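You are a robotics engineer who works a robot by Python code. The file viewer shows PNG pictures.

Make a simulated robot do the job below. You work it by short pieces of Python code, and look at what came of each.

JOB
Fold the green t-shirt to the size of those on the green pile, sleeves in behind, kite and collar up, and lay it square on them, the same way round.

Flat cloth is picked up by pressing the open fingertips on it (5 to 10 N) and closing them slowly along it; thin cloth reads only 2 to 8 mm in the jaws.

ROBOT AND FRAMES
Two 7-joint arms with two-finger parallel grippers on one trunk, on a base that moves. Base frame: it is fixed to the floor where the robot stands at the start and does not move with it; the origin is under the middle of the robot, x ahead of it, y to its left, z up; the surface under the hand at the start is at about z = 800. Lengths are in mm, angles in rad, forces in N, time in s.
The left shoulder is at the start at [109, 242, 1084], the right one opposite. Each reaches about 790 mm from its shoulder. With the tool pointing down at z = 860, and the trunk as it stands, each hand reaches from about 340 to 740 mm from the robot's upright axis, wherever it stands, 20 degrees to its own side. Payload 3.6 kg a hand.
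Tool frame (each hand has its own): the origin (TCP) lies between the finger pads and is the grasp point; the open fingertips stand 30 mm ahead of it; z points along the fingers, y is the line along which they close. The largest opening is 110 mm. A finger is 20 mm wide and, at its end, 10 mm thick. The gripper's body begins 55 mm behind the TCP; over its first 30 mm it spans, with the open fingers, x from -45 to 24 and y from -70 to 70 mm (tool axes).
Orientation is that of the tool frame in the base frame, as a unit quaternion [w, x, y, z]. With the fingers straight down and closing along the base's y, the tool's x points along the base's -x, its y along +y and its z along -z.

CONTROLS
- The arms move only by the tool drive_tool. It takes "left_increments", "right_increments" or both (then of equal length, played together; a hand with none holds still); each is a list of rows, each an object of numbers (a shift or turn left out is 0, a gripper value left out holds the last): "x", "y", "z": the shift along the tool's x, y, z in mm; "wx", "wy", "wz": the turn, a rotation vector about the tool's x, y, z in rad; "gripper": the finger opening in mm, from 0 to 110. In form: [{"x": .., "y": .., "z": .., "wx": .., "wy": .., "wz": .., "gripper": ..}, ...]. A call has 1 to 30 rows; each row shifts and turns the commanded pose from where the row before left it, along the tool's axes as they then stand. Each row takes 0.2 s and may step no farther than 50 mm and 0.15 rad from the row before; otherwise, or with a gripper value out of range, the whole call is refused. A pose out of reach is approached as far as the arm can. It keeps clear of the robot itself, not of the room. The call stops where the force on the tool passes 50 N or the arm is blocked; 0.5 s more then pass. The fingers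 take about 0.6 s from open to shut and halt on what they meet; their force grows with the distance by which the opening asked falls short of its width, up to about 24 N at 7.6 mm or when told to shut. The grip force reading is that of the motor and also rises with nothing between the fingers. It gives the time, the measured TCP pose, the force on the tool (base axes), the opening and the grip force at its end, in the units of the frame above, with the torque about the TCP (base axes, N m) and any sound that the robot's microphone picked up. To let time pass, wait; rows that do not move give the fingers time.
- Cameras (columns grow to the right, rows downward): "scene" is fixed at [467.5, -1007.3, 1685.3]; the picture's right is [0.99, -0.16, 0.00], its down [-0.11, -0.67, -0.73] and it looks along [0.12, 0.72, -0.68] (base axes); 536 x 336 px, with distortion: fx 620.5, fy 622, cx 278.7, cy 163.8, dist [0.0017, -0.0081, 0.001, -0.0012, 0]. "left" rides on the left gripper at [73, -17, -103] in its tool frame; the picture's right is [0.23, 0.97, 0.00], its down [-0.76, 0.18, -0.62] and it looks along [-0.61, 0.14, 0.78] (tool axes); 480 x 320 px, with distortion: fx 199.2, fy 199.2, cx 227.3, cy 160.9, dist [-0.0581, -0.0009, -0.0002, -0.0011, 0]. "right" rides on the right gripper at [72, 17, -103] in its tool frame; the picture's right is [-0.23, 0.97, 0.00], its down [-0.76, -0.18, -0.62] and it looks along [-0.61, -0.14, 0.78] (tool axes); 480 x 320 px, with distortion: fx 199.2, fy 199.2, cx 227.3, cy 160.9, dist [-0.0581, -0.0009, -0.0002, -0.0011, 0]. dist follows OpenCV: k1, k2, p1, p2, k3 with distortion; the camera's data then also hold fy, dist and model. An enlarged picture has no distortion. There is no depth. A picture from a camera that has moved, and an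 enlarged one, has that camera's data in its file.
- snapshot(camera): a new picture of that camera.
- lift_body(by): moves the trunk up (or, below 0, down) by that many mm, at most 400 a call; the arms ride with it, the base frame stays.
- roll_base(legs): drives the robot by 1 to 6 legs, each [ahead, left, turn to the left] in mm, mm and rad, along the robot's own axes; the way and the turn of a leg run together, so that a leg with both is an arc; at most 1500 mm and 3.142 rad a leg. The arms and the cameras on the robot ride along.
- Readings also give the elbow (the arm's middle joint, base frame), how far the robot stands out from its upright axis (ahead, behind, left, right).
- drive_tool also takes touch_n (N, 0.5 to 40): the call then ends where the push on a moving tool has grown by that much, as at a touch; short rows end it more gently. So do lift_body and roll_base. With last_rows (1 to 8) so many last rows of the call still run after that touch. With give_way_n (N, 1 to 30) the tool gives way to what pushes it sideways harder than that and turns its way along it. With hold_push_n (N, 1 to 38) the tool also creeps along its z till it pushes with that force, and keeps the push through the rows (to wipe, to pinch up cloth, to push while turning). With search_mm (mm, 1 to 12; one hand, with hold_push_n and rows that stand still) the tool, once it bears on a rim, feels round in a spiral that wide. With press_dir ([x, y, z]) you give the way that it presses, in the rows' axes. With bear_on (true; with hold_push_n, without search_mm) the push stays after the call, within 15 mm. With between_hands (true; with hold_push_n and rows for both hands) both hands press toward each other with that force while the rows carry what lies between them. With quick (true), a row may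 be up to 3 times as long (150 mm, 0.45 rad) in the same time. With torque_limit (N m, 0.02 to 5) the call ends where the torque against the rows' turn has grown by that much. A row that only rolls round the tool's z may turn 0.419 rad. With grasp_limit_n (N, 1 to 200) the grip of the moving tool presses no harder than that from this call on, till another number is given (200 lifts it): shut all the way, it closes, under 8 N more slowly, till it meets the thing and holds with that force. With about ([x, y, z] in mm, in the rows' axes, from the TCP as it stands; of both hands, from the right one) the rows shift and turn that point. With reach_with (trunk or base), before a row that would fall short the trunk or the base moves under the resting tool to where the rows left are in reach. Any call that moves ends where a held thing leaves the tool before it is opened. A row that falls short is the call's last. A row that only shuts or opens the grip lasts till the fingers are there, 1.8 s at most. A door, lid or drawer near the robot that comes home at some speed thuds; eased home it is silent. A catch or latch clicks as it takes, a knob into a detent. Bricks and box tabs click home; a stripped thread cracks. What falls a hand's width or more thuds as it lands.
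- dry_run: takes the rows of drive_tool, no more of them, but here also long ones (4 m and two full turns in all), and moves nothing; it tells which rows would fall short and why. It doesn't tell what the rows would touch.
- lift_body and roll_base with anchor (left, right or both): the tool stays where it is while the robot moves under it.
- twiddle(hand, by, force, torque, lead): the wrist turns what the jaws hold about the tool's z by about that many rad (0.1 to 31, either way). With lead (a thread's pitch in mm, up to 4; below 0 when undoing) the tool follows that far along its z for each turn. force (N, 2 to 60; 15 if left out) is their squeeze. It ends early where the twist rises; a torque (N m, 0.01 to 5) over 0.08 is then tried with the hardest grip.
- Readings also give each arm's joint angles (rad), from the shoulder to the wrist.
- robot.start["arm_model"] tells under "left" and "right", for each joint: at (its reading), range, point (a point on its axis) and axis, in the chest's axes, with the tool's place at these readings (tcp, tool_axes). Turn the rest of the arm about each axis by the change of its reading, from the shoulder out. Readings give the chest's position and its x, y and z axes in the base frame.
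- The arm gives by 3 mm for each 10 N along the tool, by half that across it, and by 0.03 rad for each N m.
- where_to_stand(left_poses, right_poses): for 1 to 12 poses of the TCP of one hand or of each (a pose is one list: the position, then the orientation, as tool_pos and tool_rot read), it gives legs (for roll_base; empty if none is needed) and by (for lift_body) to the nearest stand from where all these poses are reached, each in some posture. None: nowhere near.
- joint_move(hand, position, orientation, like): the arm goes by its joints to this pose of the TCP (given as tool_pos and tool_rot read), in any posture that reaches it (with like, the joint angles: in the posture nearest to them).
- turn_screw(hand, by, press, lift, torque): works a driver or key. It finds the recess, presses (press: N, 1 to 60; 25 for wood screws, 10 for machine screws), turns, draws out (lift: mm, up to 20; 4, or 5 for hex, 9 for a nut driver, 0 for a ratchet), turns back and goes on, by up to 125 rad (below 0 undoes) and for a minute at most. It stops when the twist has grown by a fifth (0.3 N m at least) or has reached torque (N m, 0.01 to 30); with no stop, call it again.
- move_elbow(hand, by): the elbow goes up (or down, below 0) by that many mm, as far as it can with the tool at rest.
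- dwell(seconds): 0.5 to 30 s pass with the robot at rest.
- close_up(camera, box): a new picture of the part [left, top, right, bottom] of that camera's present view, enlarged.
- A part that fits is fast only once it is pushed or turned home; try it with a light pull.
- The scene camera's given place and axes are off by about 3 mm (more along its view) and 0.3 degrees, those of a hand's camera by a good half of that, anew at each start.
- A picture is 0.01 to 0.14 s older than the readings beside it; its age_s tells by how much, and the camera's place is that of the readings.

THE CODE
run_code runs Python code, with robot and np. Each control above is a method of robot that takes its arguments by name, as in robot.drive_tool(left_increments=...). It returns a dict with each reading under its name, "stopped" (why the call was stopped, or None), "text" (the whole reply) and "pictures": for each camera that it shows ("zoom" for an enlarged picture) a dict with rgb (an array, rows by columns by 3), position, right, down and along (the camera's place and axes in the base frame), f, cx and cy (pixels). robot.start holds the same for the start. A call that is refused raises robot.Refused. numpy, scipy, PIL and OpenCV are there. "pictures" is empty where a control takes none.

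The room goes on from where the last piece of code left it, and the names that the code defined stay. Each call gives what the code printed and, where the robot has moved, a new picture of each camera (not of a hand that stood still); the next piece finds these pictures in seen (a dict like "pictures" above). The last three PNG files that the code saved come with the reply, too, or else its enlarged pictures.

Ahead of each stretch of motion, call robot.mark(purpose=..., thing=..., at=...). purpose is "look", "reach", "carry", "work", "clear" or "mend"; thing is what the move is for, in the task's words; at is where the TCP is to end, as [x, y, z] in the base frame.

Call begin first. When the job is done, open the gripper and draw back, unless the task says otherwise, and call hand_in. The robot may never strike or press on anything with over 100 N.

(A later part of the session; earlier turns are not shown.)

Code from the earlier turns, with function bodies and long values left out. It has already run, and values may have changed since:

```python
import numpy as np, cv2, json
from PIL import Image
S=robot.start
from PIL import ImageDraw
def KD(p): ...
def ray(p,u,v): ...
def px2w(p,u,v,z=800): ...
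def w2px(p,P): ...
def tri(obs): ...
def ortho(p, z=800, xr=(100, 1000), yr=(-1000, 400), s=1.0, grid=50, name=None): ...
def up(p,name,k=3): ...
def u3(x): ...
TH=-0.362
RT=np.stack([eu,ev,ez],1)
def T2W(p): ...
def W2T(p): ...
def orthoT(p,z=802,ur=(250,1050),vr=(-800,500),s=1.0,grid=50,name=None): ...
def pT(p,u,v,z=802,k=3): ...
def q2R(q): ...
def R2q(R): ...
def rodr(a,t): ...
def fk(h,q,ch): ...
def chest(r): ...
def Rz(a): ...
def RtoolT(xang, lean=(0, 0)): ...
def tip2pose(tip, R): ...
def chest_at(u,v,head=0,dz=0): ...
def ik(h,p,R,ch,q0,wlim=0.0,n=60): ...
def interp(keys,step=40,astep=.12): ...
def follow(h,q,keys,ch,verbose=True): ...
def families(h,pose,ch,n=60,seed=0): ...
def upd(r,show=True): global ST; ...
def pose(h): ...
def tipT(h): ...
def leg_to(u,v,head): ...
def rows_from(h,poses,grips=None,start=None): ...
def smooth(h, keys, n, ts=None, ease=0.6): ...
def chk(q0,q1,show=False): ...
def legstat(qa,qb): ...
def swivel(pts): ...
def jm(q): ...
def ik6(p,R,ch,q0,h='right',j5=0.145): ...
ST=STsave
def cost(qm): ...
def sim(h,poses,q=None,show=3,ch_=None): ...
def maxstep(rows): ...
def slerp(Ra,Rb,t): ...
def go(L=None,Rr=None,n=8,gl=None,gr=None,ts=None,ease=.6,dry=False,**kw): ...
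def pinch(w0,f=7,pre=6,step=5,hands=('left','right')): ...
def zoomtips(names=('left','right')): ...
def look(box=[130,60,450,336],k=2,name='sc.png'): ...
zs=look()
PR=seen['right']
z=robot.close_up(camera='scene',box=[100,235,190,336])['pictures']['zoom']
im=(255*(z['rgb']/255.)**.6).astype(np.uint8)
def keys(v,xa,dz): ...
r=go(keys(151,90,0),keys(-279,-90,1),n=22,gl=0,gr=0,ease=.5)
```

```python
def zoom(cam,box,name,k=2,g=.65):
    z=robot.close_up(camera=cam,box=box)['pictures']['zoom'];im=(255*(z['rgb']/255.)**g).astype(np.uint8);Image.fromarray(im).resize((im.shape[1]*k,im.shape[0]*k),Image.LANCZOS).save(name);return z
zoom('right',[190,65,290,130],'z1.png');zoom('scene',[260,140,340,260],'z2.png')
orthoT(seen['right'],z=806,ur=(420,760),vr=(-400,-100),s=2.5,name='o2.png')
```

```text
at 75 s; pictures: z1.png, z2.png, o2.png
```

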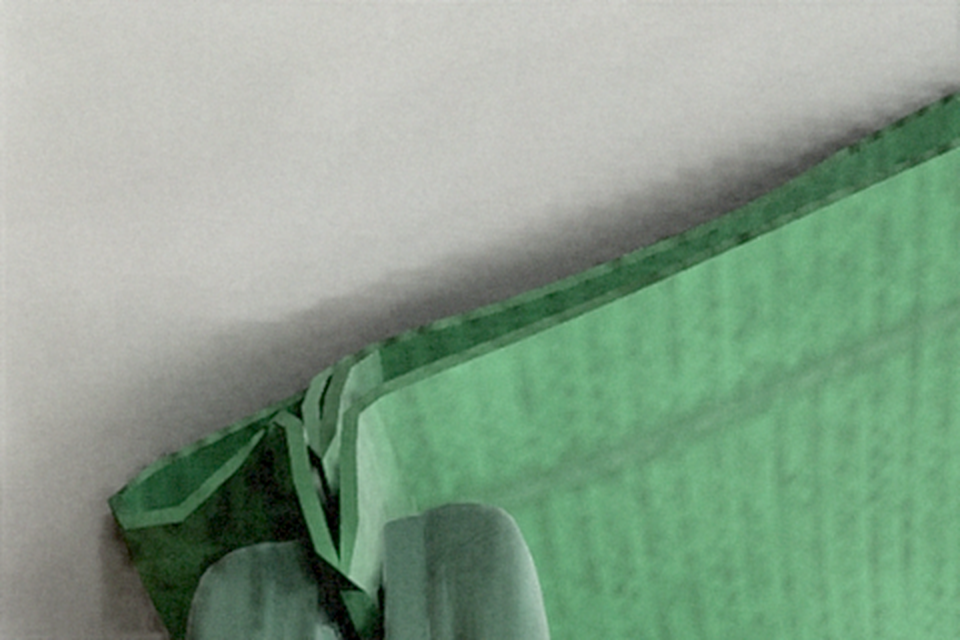

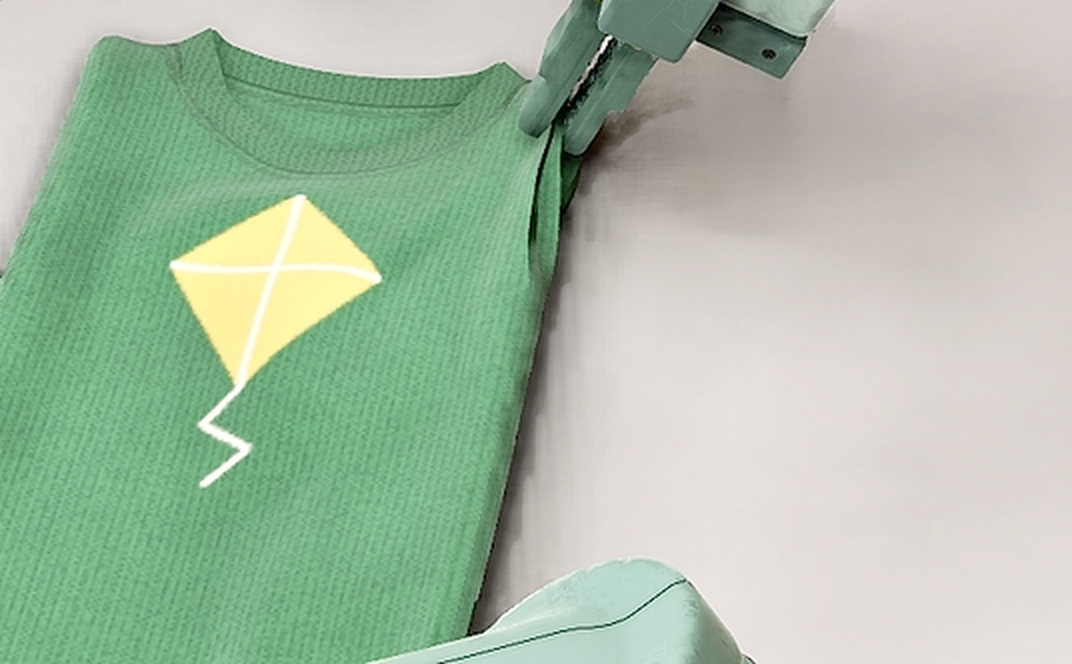

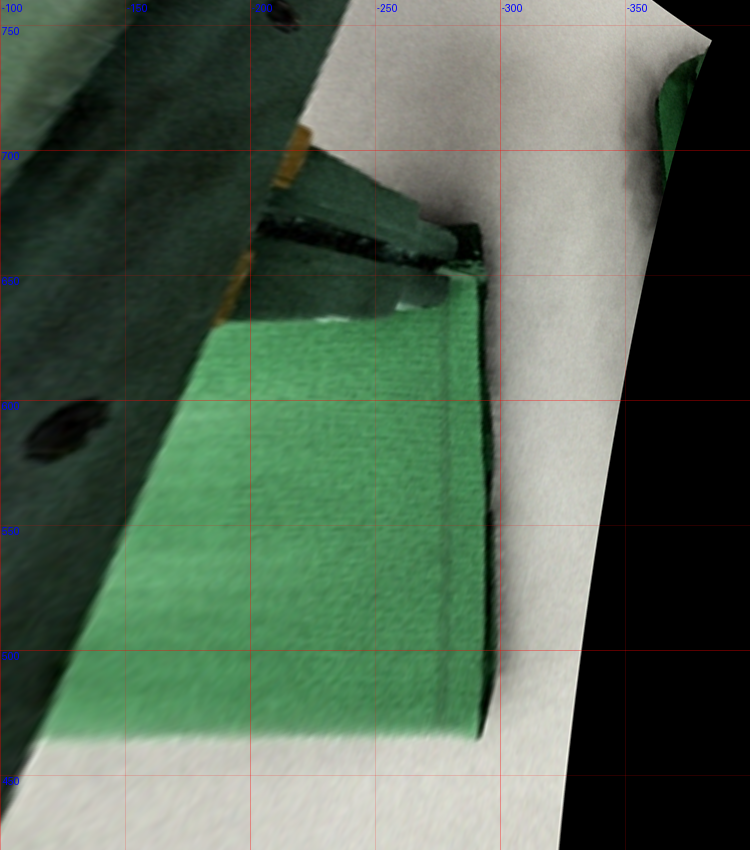

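```python
PA=np.radians(5.8);ax=np.array([np.cos(PA),np.sin(PA),0]);ay=np.array([-np.sin(PA),np.cos(PA),0]);PC=np.array([499.5,-488.5,0])
def pair(c,ang,half=83,lean=0):
    # c: middle of the tips; ang: direction (deg) from the middle to the left hand; lean: fingers toward the collar side
    a=np.radians(ang);d=np.array([np.cos(a),np.sin(a),0]);n=np.array([-np.sin(a),np.cos(a)])*lean
    return (np.array(c,float)+half*d,RtoolT(ang,n)),(np.array(c,float)-half*d,RtoolT(ang+180,n))
def chest_b(u,v,head,th=None):
    cp,cR=chest(S);t0=np.arcsin(cR[0,2]);th=t0 if th is None else th;L=cp[0]/np.sin(t0);Rb=Rz(TH+head)
    return T2W([u,v,0])+Rb@np.array([L*np.sin(th),0,cp[2]+L*(np.cos(th)-np.cos(t0))]),Rb@rodr([0,1,0],th)
print(chest(S)[1].round(3))
for zc in (1045,1105):
  print('=== carry z',zc)
  for i,h in enumerate(('left','right')):
    c1=chest(ST)
    ks=[pair([568,-54,870],0),pair([568,-54,803],0),pair([560,0,1000],10),pair([520,-54,zc],50),pair([460,-57,zc],90)]
    q,w=follow(h,ST[h+'_joint angles'],[tip2pose(*k[i]) for k in ks],c1)
    c2=chest_b(80,-531,PA,0.42)
    ks=[pair(PC+40*ax+[0,0,1040],95.8,lean=5),pair(PC+228*ax+[0,0,873],95.8,lean=25)]
    follow(h,q,[tip2pose(*k[i]) for k in ks],c2)
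```

```text
[[ 0.968  0.     0.249]
 [ 0.     1.    -0.   ]
 [-0.249  0.     0.968]]
=== carry z 1045
left [651. -54. 900.] err 0.0 0.0 q [ 1.74  0.09 -1.41  1.14  2.13 -2.06 -1.4 ] elbow [ 482.  180. 1064.]
left [651. -54. 833.] err 0.0 0.0 q [ 1.61  0.08 -1.43  1.11  1.96 -1.94 -1.49] elbow [ 477.  177. 1024.]
left [ 642.   14. 1030.] err 0.0 0.0 q [ 2.07  0.28 -1.52  1.26  2.53 -2.18 -1.19] elbow [ 468.  239. 1162.]
left [ 573.   10. 1075.] err 0.0 0.0 q [ 2.28  0.36 -1.63  1.52  2.71 -2.09 -0.37] elbow [ 442.  263. 1218.]
left [ 460.   26. 1075.] err 0.0 0.0 q [ 2.41  0.51 -1.61  1.99  2.77 -1.94  0.54] elbow [ 409.  310. 1242.]
left [ 534. -402. 1070.] err 15.1 0.08 q [ 2.66  0.52 -1.71  1.87  2.84 -1.89  0.4 ] elbow [ 431. -121. 1236.]
left [ 731. -382.  900.] err 6.0 0.032 q [ 1.99 -0.07 -1.47  0.43  2.8  -2.65  0.07] elbow [ 533. -291. 1064.]
right [485. -54. 900.] err 0.0 0.0 q [ 1.99  0.21 -1.73  1.87  2.21 -1.69  2.14] elbow [ 474. -340. 1133.]
right [485. -54. 833.] err 0.0 0.0 q [ 1.83  0.2  -1.78  1.85  2.01 -1.64  2.14] elbow [ 478. -337. 1082.]
right [ 478.  -14. 1030.] err 0.0 0.0 q [ 2.24  0.1  -1.58  1.68  2.6  -1.89  2.01] elbow [ 453. -303. 1212.]
right [ 467. -118. 1075.] err 0.0 0.0 q [ 2.31  0.42 -1.51  1.91  2.76 -2.04  1.33] elbow [ 427. -402. 1226.]
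right [ 460. -140. 1075.] err 0.0 0.0 q [ 2.32  0.49 -1.52  1.97  2.78 -2.04  0.62] elbow [ 418. -424. 1225.]
right [ 550. -567. 1070.] err 16.2 0.074 q [ 2.54  0.53 -1.56  1.88  2.84 -2.05  0.54] elbow [ 523. -862. 1210.]
right [ 747. -547.  900.] err 6.1 0.032 q [ 1.99 -0.07 -1.47  0.42  2.8  -2.65  0.07] elbow [ 572. -674. 1064.]
=== carry z 1105
left [651. -54. 900.] err 0.0 0.0 q [ 1.74  0.09 -1.41  1.14  2.13 -2.06 -1.4 ] elbow [ 482.  180. 1064.]
left [651. -54. 833.] err 0.0 0.0 q [ 1.61  0.08 -1.43  1.11  1.96 -1.94 -1.49] elbow [ 477.  177. 1024.]
left [ 642.   14. 1030.] err 0.0 0.0 q [ 2.07  0.28 -1.52  1.26  2.53 -2.18 -1.19] elbow [ 468.  239. 1162.]
left [ 573.   10. 1135.] err 8.5 0.046 q [ 2.22  0.32 -1.37  1.39  2.84 -2.46 -0.12] elbow [ 448.  253. 1209.]
left [ 460.   26. 1135.] err 25.2 0.144 q [ 2.33  0.56 -1.37  1.88  2.84 -2.19  0.7 ] elbow [ 411.  322. 1227.]
left [ 534. -402. 1070.] err 14.8 0.09 q [ 2.37  0.52 -1.37  1.89  2.84 -2.21  0.72] elbow [ 468. -119. 1174.]
left [ 731. -382.  900.] err 6.0 0.032 q [ 1.99 -0.07 -1.47  0.43  2.8  -2.65  0.07] elbow [ 533. -291. 1064.]
right [485. -54. 900.] err 0.0 0.0 q [ 1.99  0.21 -1.73  1.87  2.21 -1.69  2.14] elbow [ 474. -340. 1133.]
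right [485. -54. 833.] err 0.0 0.0 q [ 1.83  0.2  -1.78  1.85  2.01 -1.64  2.14] elbow [ 478. -337. 1082.]
right [ 478.  -14. 1030.] err 0.0 0.0 q [ 2.24  0.1  -1.58  1.68  2.6  -1.89  2.01] elbow [ 453. -303. 1212.]
right [ 467. -118. 1135.] err 24.0 0.12 q [ 2.59  0.46 -1.69  1.79  2.84 -1.89  1.09] elbow [ 378. -413. 1286.]
right [ 460. -140. 1135.] err 23.8 0.123 q [ 2.52  0.53 -1.6   1.86  2.84 -1.97  0.48] elbow [ 384. -434. 1267.]
right [ 550. -567. 1070.] err 13.2 0.077 q [ 2.61  0.52 -1.65  1.87  2.84 -1.95  0.45] elbow [ 514. -861. 1225.]
right [ 747. -547.  900.] err 6.0 0.032 q [ 1.99 -0.07 -1.47  0.42  2.8  -2.65  0.07] elbow [ 572. -674. 1064.]
at 75 s; pictures: none, as the robot has not moved
```

```python
robot.mark(purpose='clear',thing='green t-shirt, far fold',at=T2W([675,150,895]).round().tolist())
rows=[dict(gripper=14.),dict(gripper=24.)]
L=[([668,150,833],RtoolT(90,(-17,0))),([668,146,868],RtoolT(88,(-12,0))),([660,40,895],RtoolT(42,(-4,0))),([651,-54,875],RtoolT(0))]
Rr=[([668,-278,834],RtoolT(-90,(-17,0))),([666,-274,869],RtoolT(-92,(-12,0))),([565,-170,895],RtoolT(-138,(-4,0))),([485,-54,875],RtoolT(-180))]
n=24;g=[24]*6+[30,36,42,50,60]+[60]*13;ts=[.12,.25,.62,1]
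a=dict(left_increments=rows+rows_from('left',smooth('left',L,n,ts,.3),g),right_increments=rows+rows_from('right',smooth('right',Rr,n,ts,.3),g))
t=robot.dry_run(**a)['text'];print(t,maxstep(a['left_increments'][2:]),maxstep(a['right_increments'][2:]))
if 'every row' in t:
    upd(robot.drive_tool(left_increments=a['left_increments'][:9],right_increments=a['right_increments'][:9]),False)
    robot.mark(purpose='reach',thing='green t-shirt, middle of the strip',at=T2W([651,-54,905]).round().tolist())
    r=upd(robot.drive_tool(left_increments=a['left_increments'][9:],right_increments=a['right_increments'][9:]))
    look()
```

```text
every row is in reach (np.float64(17.8), np.float64(0.132)) (np.float64(24.6), np.float64(0.132))
t 81.8 stopped None
  left tip [650.8 -53.  875.8] zdir [-0.   -0.01 -1.  ] xdir [ 1.  0. -0.] F [0.2 0.2 0.3] w 60.2 gf 0.1 q [ 1.55  0.03 -1.05  1.15  2.03 -2.43 -1.23]
  right tip [484.3 -54.8 875.3] zdir [-0.  0. -1.] xdir [-1. -0.  0.] F [ 0.4 -0.1  0.3] w 60.4 gf 0.1 q [ 1.97  0.22 -1.69  1.88  2.22 -1.74  2.16]
at 82 s; pictures: scene, right, left, sc.png
```

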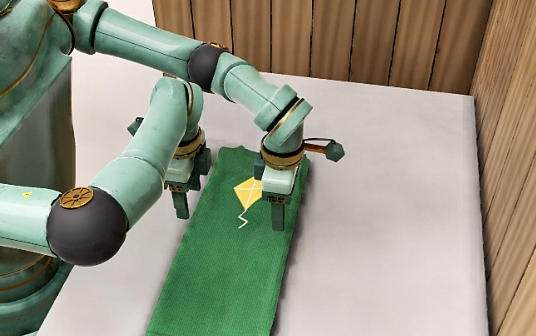

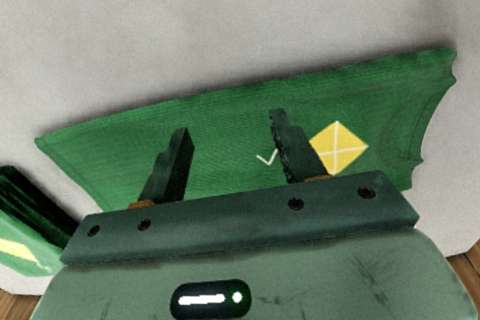

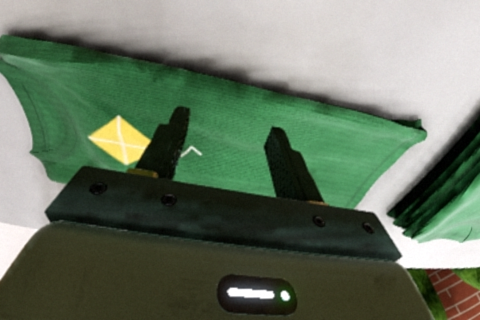

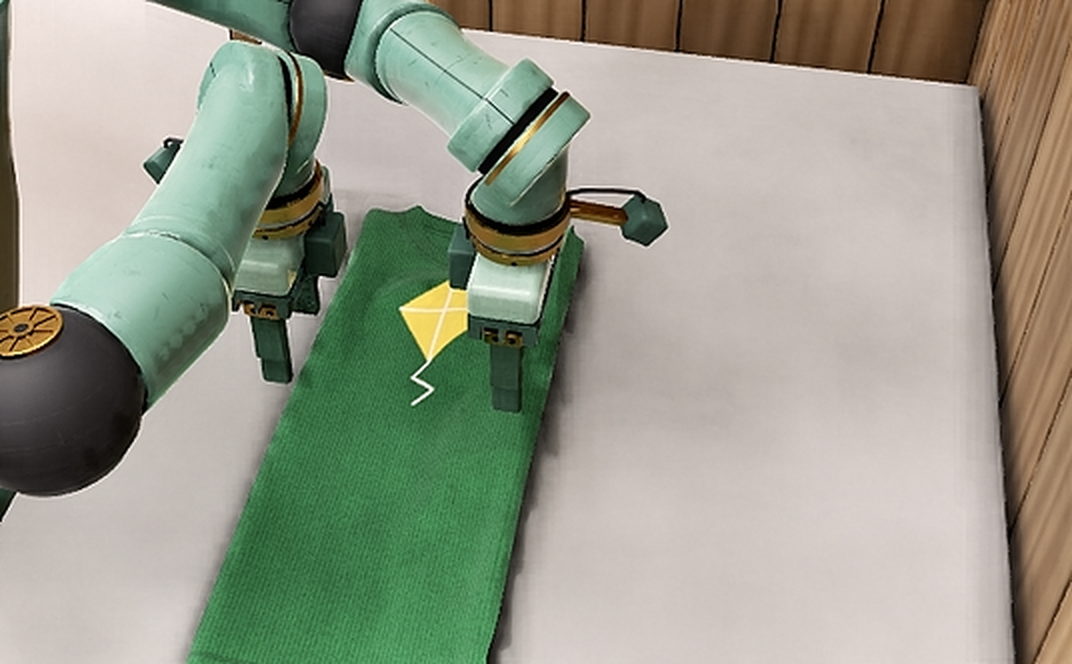

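```python
PL,PR=seen['left'],seen['right']
orthoT(PL,z=810,ur=(420,720),vr=(-350,260),s=2,name='o1.png');orthoT(PR,z=810,ur=(420,720),vr=(-350,260),s=2,name='o2.png')
zoom('left',[330,85,450,185],'z1.png')
```

```text
at 82 s; pictures: o1.png, o2.png, z1.png
```

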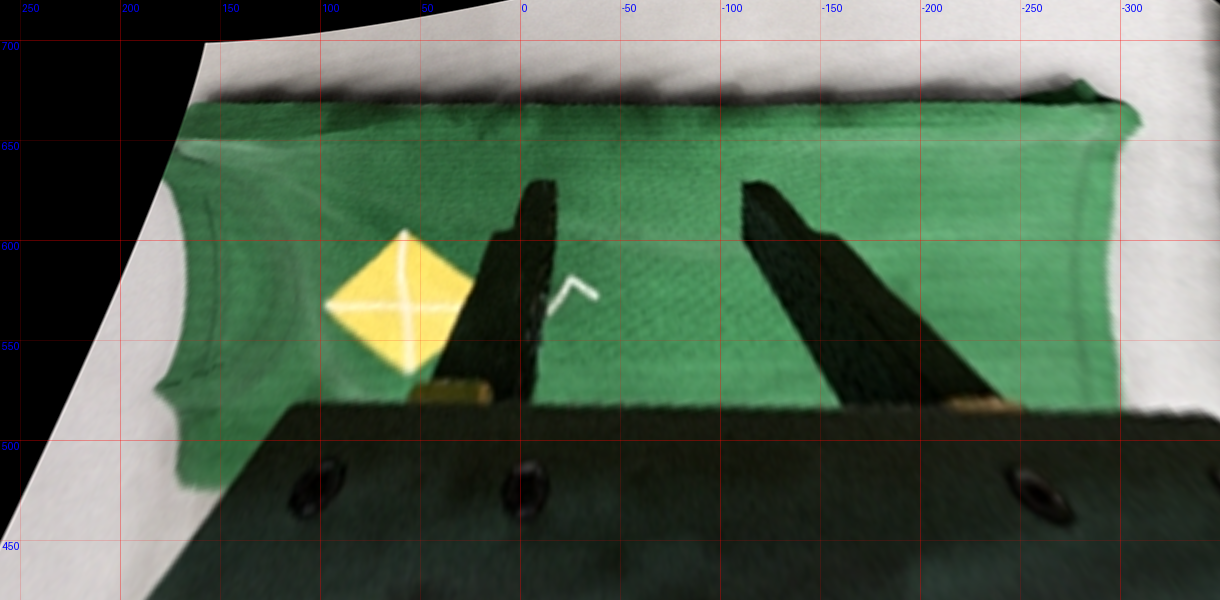

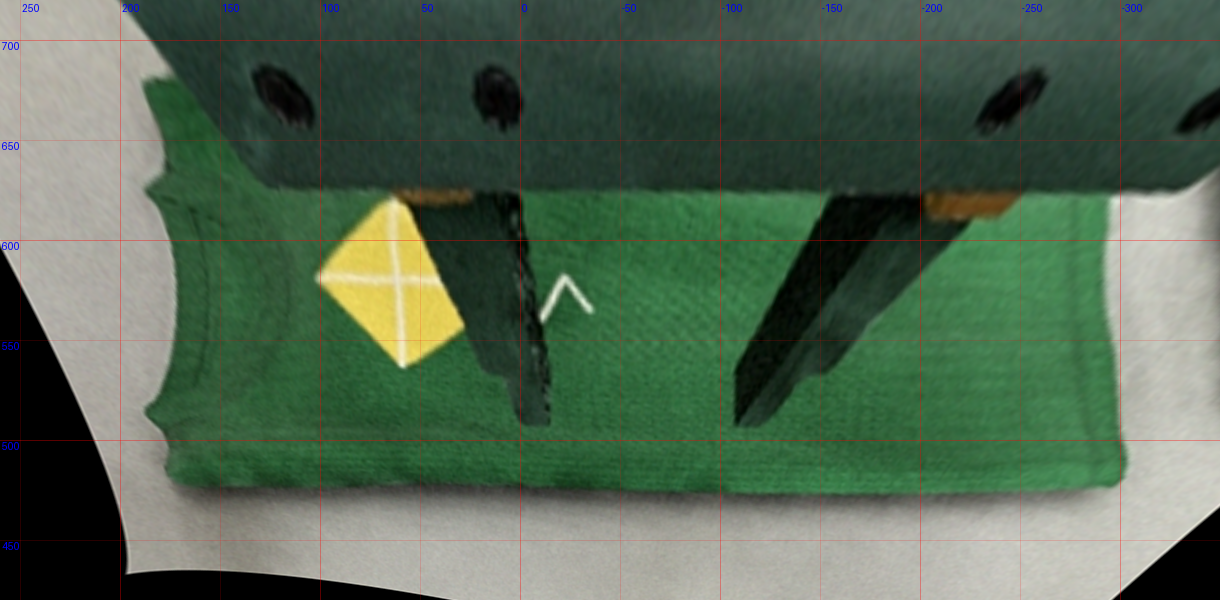

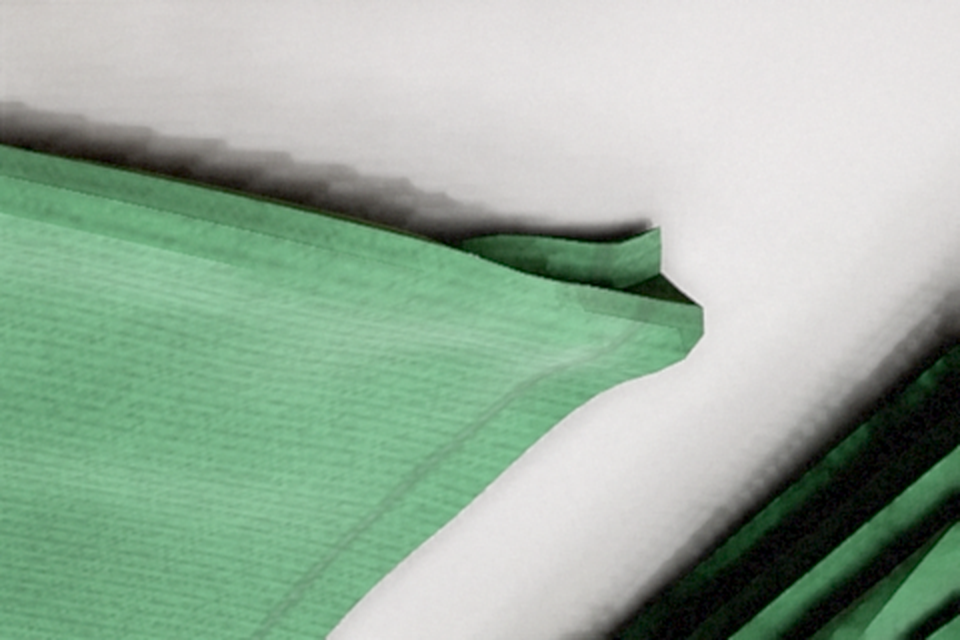

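```python
robot.mark(purpose='reach',thing='green t-shirt, middle of the strip',at=T2W([651,-54,835]).round().tolist())
r=go([([651,-54,813],RtoolT(0))],[([494,-53,815],RtoolT(-180))],n=6)
rows=[dict(z=2.5)]*6
r=upd(robot.drive_tool(left_increments=rows,right_increments=rows,touch_n=3))
robot.mark(purpose='work',thing='green t-shirt, pinch the middle',at=ST['left_tool_pos'])
r=pinch(60,f=8,pre=3)
zoomtips()
```

```text
t 83.4 stopped None
  left tip [651.4 -54.7 813.4] zdir [-0. -0. -1.] xdir [ 1.  0. -0.] F [-0.2  0.2  0.7] w 60.2 gf 0.2 q [ 1.42  0.01 -1.04  1.12  1.81 -2.3  -1.37]
  right tip [494.3 -53.3 814.8] zdir [-0. -0. -1.] xdir [-1. -0.  0.] F [-0.1 -0.   0.2] w 60.4 gf 0.1 q [ 1.84  0.2  -1.75  1.83  2.05 -1.67  2.12]
t 85.1 stopped stopped in row 6 (left hand): the force on the tool changed by as much as was asked; the commanded pose now lies on the row's line, as far along as the tool got
  left tip [651.1 -54.7 805.1] zdir [-0. -0. -1.] xdir [ 1.  0. -0.] F [0.2 0.2 2.5] w 60.1 gf 0.0 q [ 1.41  0.   -1.04  1.11  1.78 -2.28 -1.39]
  right tip [493.8 -52.7 806.1] zdir [ 0.  0. -1.] xdir [-1. -0.  0.] F [-0.2  0.   1.4] w 60.4 gf 0.0 q [ 1.83  0.2  -1.76  1.82  2.03 -1.66  2.12]
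t 90.7 stopped None
  left tip [650.8 -54.8 804.1] zdir [ 0.01  0.   -1.  ] xdir [ 1.   -0.    0.01] F [0.1 1.  8.3] w 7.7 gf 13.5 q [ 1.4   0.01 -1.04  1.12  1.77 -2.27 -1.39]
  right tip [493.7 -52.8 804.5] zdir [-0. -0. -1.] xdir [-1.  0.  0.] F [ 0.1 -0.6  7.6] w 8.2 gf 13.6 q [ 1.82  0.2  -1.76  1.82  2.03 -1.66  2.12]
at 91 s; pictures: scene, right, left, tips.png
```

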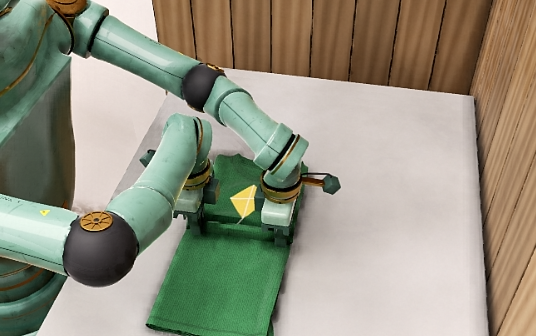

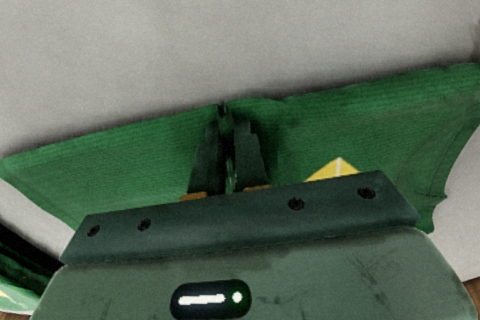

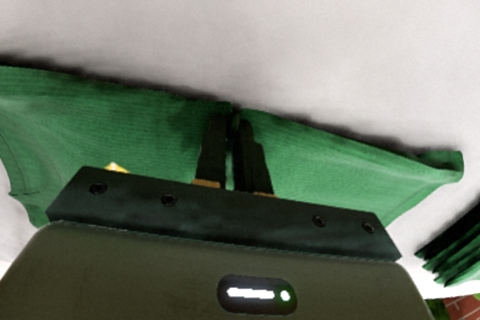

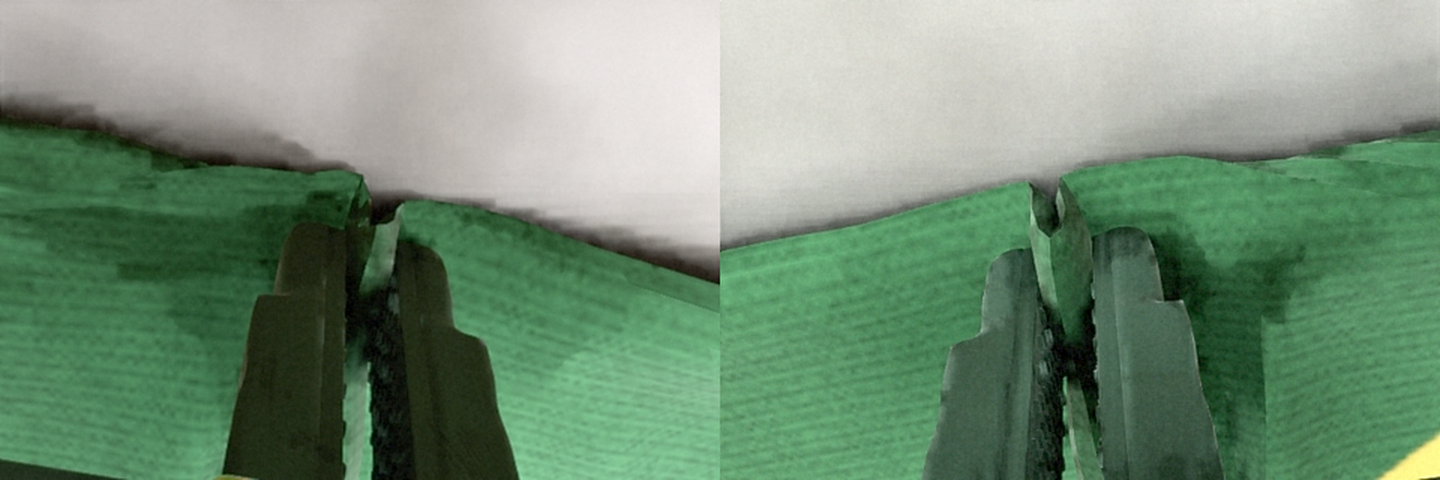

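```python
robot.mark(purpose='work',thing='green t-shirt, fold in half',at=T2W([640,-40,1075]).round().tolist())
HALF=78.5
def gop(ks,n,**kw):
    ps=[pair(c,a,HALF,l) for c,a,l in ks]
    return go([p[0] for p in ps],[p[1] for p in ps],n=n,gl=kw.pop('g',0),gr=kw.pop('g2',0),**kw)
r=gop([([572,-45,900],0,0),([555,-40,1045],0,0)],17)
if r: look();zoomtips()
```

```text
t 95.5 stopped None
  left tip [ 635.7  -39.8 1041.6] zdir [-0.01  0.01 -1.  ] xdir [ 1.   -0.   -0.01] F [-0.1 -0.3 -0.2] w 7.5 gf 12.9 q [ 2.04  0.07 -1.3   1.06  2.62 -2.51 -1.12]
  right tip [ 475.6  -40.1 1041.5] zdir [ 0.  0. -1.] xdir [-1. -0. -0.] F [ 0.5  0.2 -0.1] w 8.2 gf 13.7 q [ 2.36  0.17 -1.58  1.7   2.72 -1.92  2.14]
at 96 s; pictures: scene, right, left, sc.png, tips.png
```

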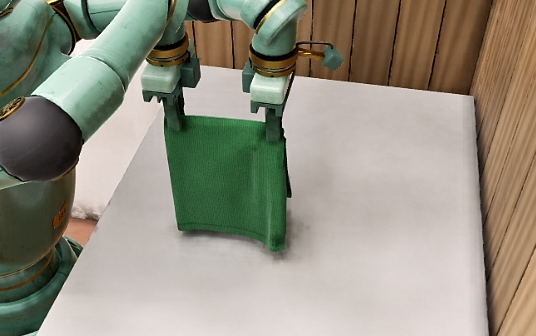

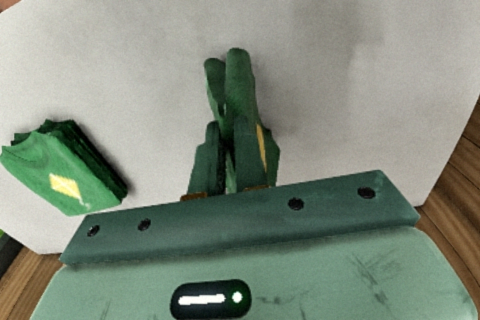

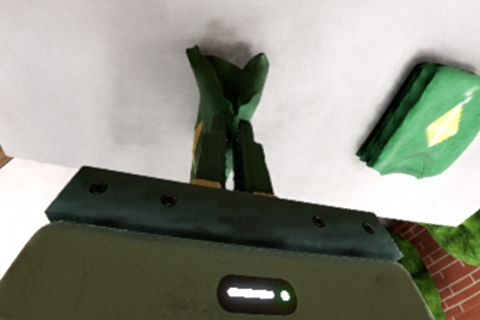

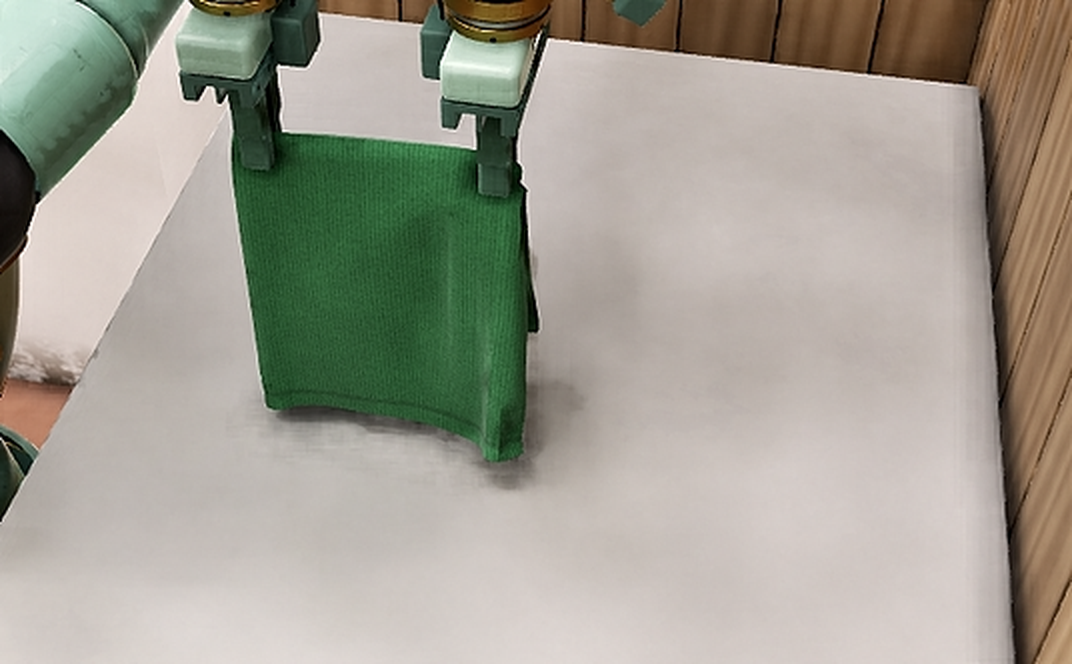

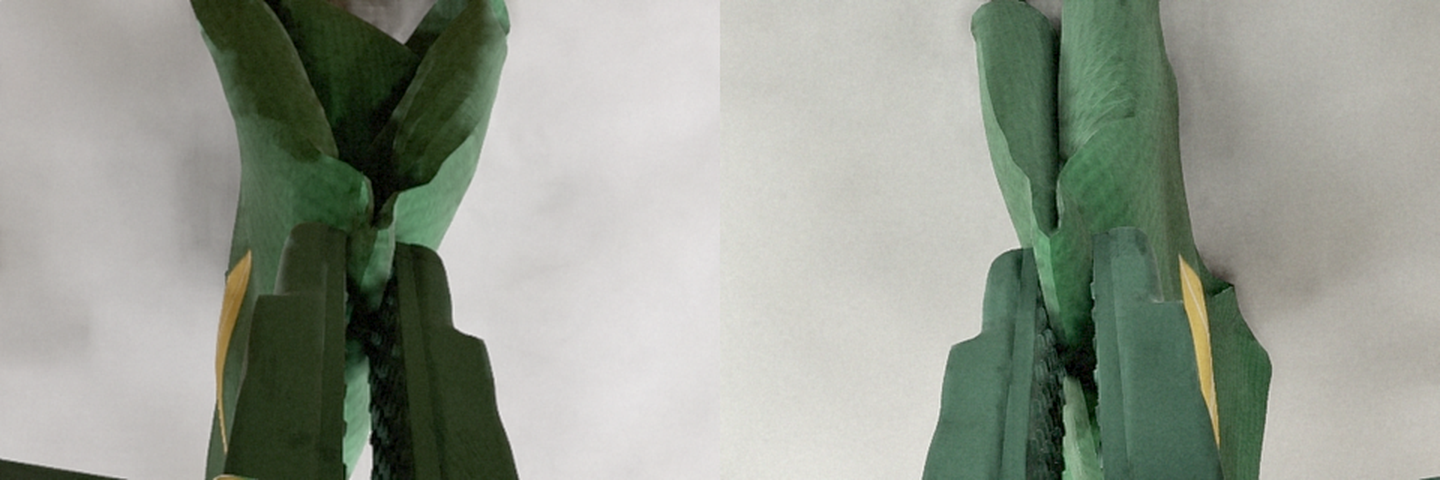

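```python
zl=zoom('left',[165,25,300,115],'z1.png',g=.55);zr=zoom('right',[175,35,295,115],'z2.png',g=.55);zs=zoom('scene',[150,100,330,270],'z3.png')
```

```text
at 97 s; pictures: z1.png, z2.png, z3.png
```

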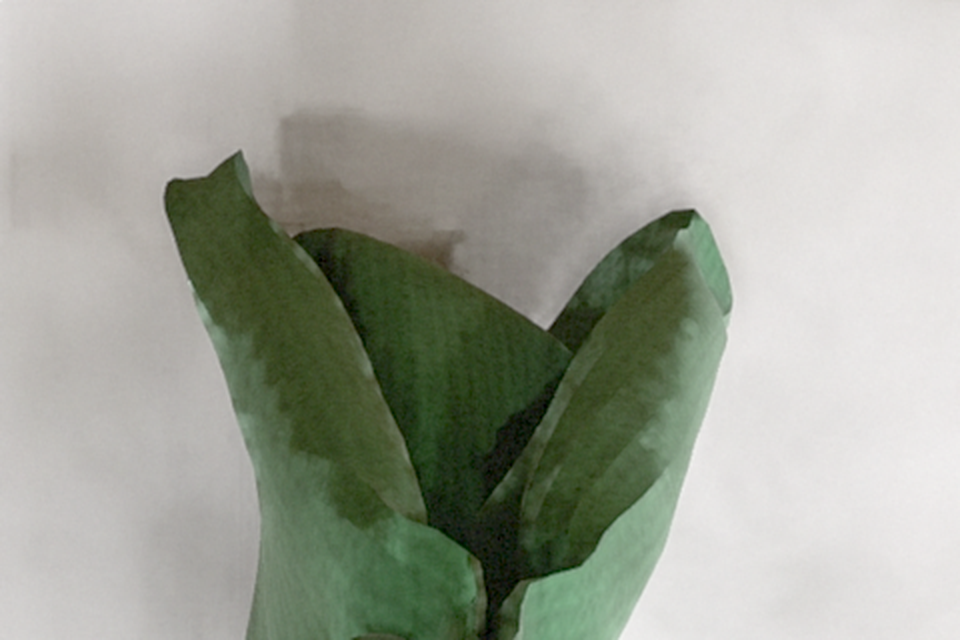

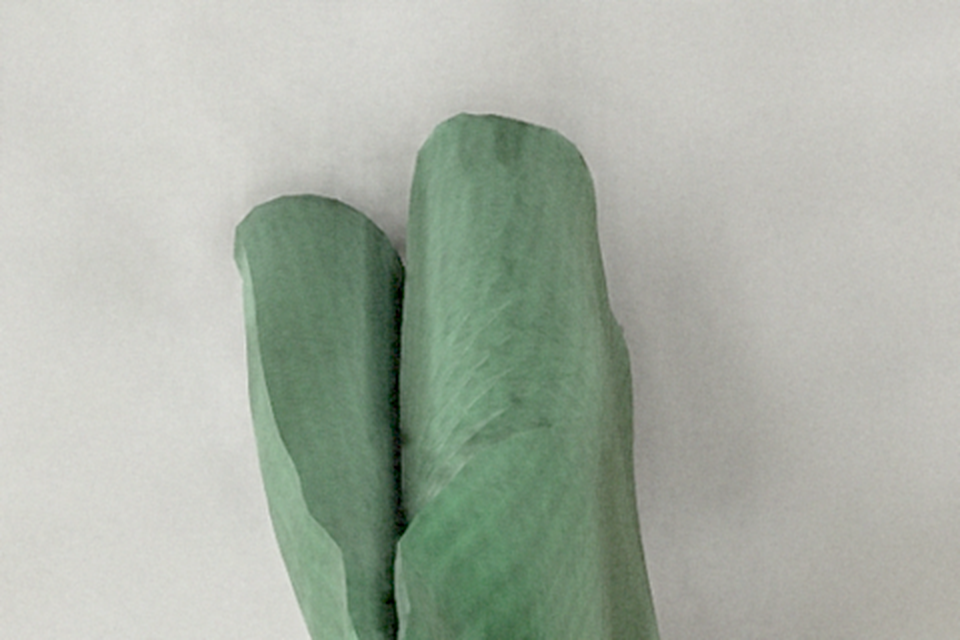

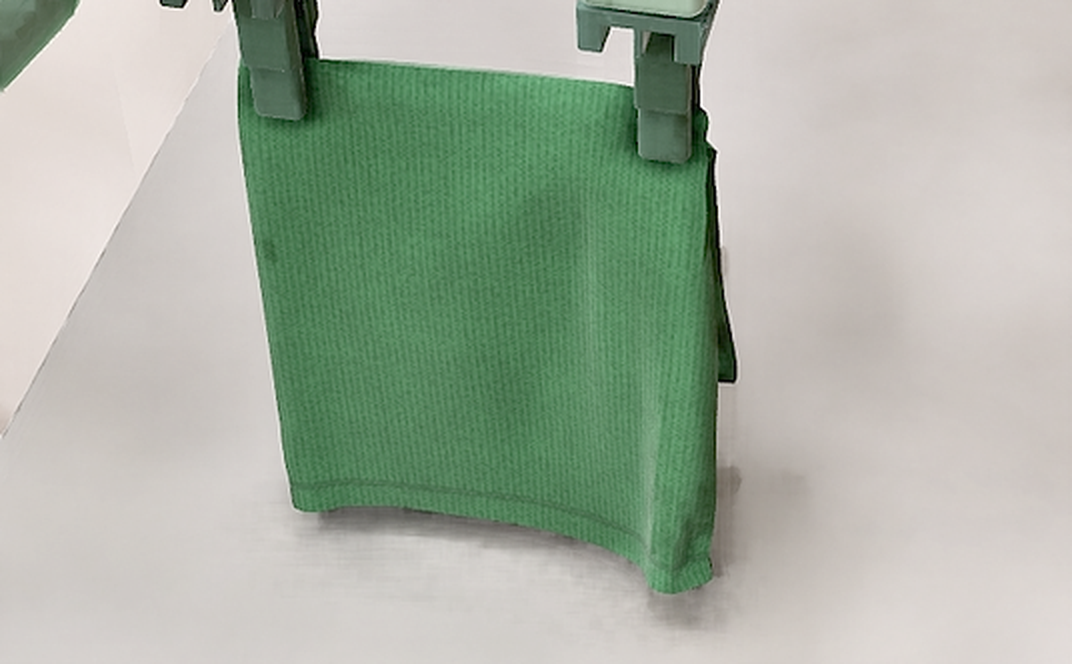

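```python
robot.mark(purpose='carry',thing='green t-shirt, to the green pile',at=T2W([437,22,1075]).round().tolist())
HALF=79
r=gop([([505,-50,1046],45,0),([437,-57,1046],90,0)],20,ts=[.5,1],ease=.6)
if r:
    look();print(W2T(ST['left_elbow']),W2T(ST['right_elbow']))
    # base goal: same distance from the table, on the pile's axis
    s=(56-PC[0])/ax[0];B=PC+s*ax;print(B,leg_to(B[0],B[1],PA))
```

```text
t 101.3 stopped None
  left tip [ 436.4   21.5 1045.7] zdir [-0.   -0.01 -1.  ] xdir [-0.    1.   -0.01] F [-0.1 -0.  -0.1] w 6.9 gf 11.2 q [ 2.53  0.51 -1.7   2.06  2.79 -1.8   0.48]
  right tip [ 437.8 -135.9 1046.6] zdir [-0.01 -0.   -1.  ] xdir [ 0. -1.  0.] F [ 0.4  0.  -0.2] w 7.7 gf 12.3 q [ 2.15  0.45 -1.28  2.03  2.86 -2.27  0.92]
[ 390.38090589  308.12075282 1269.        ] [ 440.06826189 -414.08881279 1188.2       ]
[  56.         -533.54908719    0.        ] [-22.662714341057963, -476.2430475122073, 0.10922909661567115]
at 102 s; pictures: scene, right, left, sc.png
```

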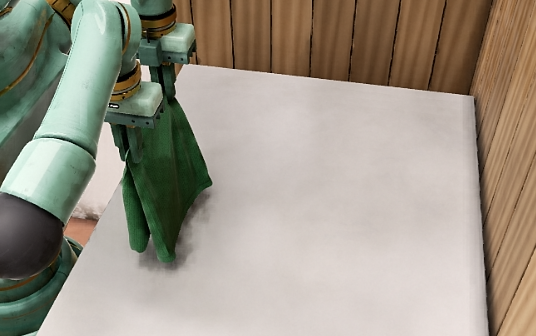

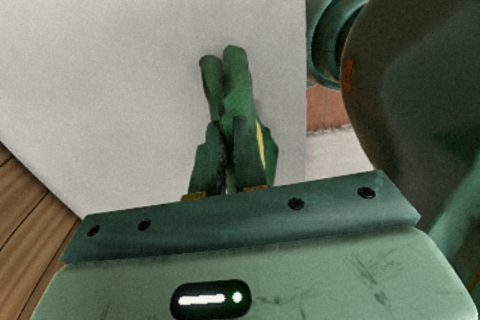

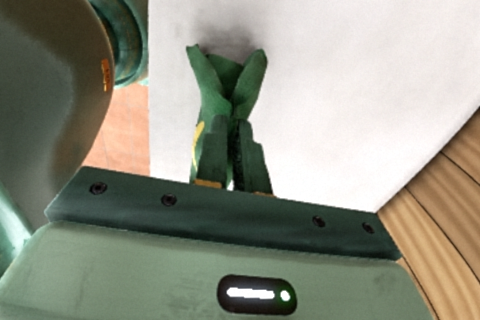

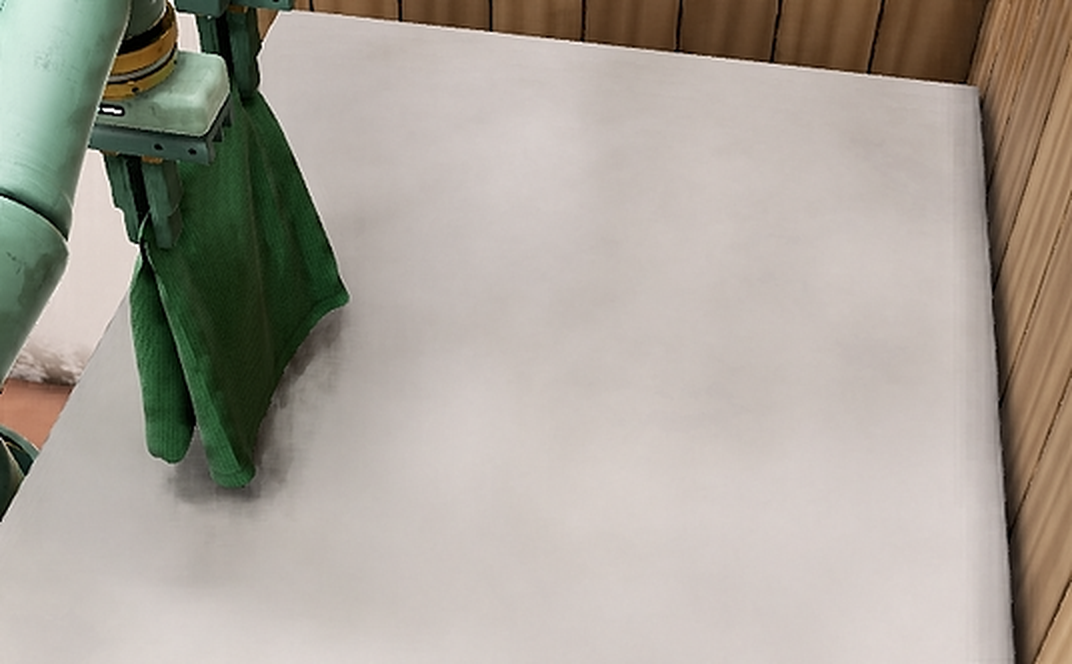

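```python
robot.mark(purpose='carry',thing='green t-shirt, to the green pile',at=T2W(B+381*ax+79*ay+[0,0,1075]).round().tolist())
r=upd(robot.roll_base(legs=[leg_to(B[0],B[1],PA)]));print(r['text'][-330:])
print(W2T([*ST['robot x, y, heading'][:2],0]),np.degrees(ST['robot x, y, heading'][2]-TH))
def toP(p): d=np.array(p,float)-PC;return np.array([d@ax,d@ay,p[2]]).round(1)
print([toP(tipT(h)) for h in('left','right')])
```

```text
t 105.0 stopped None
  left tip [ 424.7 -414.2 1046.2] zdir [-0.   -0.01 -1.  ] xdir [-0.1   0.99 -0.01] F [-0.1  0.2  0.1] w 6.9 gf 10.7 q [ 2.53  0.51 -1.7   2.06  2.79 -1.81  0.48]
  right tip [ 442.1 -570.7 1046.1] zdir [-0. -0. -1.] xdir [ 0.1  -0.99  0.  ] F [ 0.   0.2 -0.3] w 7.7 gf 11.6 q [ 2.14  0.45 -1.28  2.04  2.86 -2.27  0.92]
035, 2.862, -2.271, 0.925]
right_elbow: [141.9, -959.9, 1187.0]
trunk travel left (down, up): [-204.0, 559.0]
robot x, y, heading: [-137.2, -518.0, -0.265]
stands out: [460.0, 320.0, 430.0, 420.0]
chest position: [-47.7, -541.4, 1090.5]
chest axes: [[0.9349, -0.2543, -0.2477], [0.2622, 0.965, -0.0009], [0.2393, -0.0641, 0.9688]]
[  55.13915293 -533.01736727    0.        ] 5.557690612768984
[array([ -66.9,   81.5, 1046.2]), array([ -65.4,  -76. , 1046.1])]
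at 105 s; pictures: scene, right, left
```

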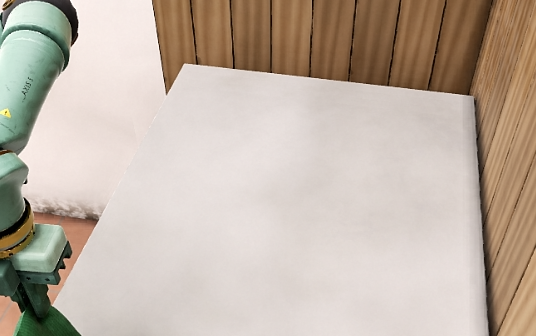

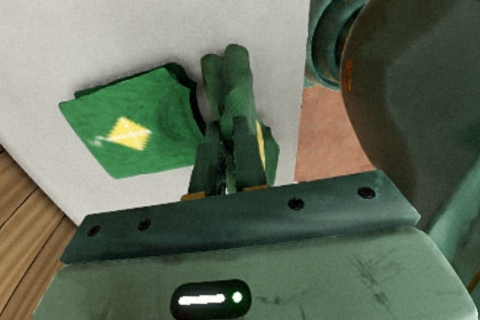

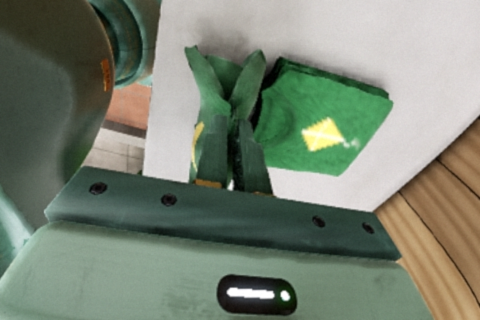

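```python
def orthoP(p,z=852,sr=(-80,320),tr=(-180,180),s=2.2,name=None,g=.8):
    ss=np.arange(sr[1],sr[0],-1/s);tt=np.arange(tr[1],tr[0],-1/s);A,Bm=np.meshgrid(ss,tt,indexing='ij')
    W=(PC+A.reshape(-1,1)*ax+Bm.reshape(-1,1)*ay+[0,0,z])@RT.T
    uv=w2px(p,W).astype(np.float32)
    im=cv2.remap(p['rgb'],uv[:,0].reshape(A.shape),uv[:,1].reshape(A.shape),cv2.INTER_CUBIC);im=(255*(im/255.)**g).astype(np.uint8)
    I=Image.fromarray(im);d=ImageDraw.Draw(I,'RGBA')
    for x in range(-50,sr[1],50):
        r=(sr[1]-x)*s;d.line([(0,r),(I.width,r)],fill=(255,0,0,80));d.text((2,r),str(x),fill=(0,0,255,255))
    for y in range(-150,151,50):
        c=(tr[1]-y)*s;d.line([(c,0),(c,I.height)],fill=(255,0,0,80));d.text((c+2,2),str(y),fill=(0,0,255,255))
    if name:I.save(name)
    return I
def side(ims,name):
    Image.fromarray(np.hstack([np.array(i) for i in ims])).save(name)
ZL=robot.close_up(camera='left',box=[225,45,405,185])['pictures']['zoom'];ZR=robot.close_up(camera='right',box=[45,50,235,190])['pictures']['zoom']
side([orthoP(ZL),orthoP(ZR)],'o1.png');up(ZL,'z1.png',2);up(ZR,'z2.png',2)
```

```text
at 107 s; pictures: o1.png, z1.png, z2.png
```

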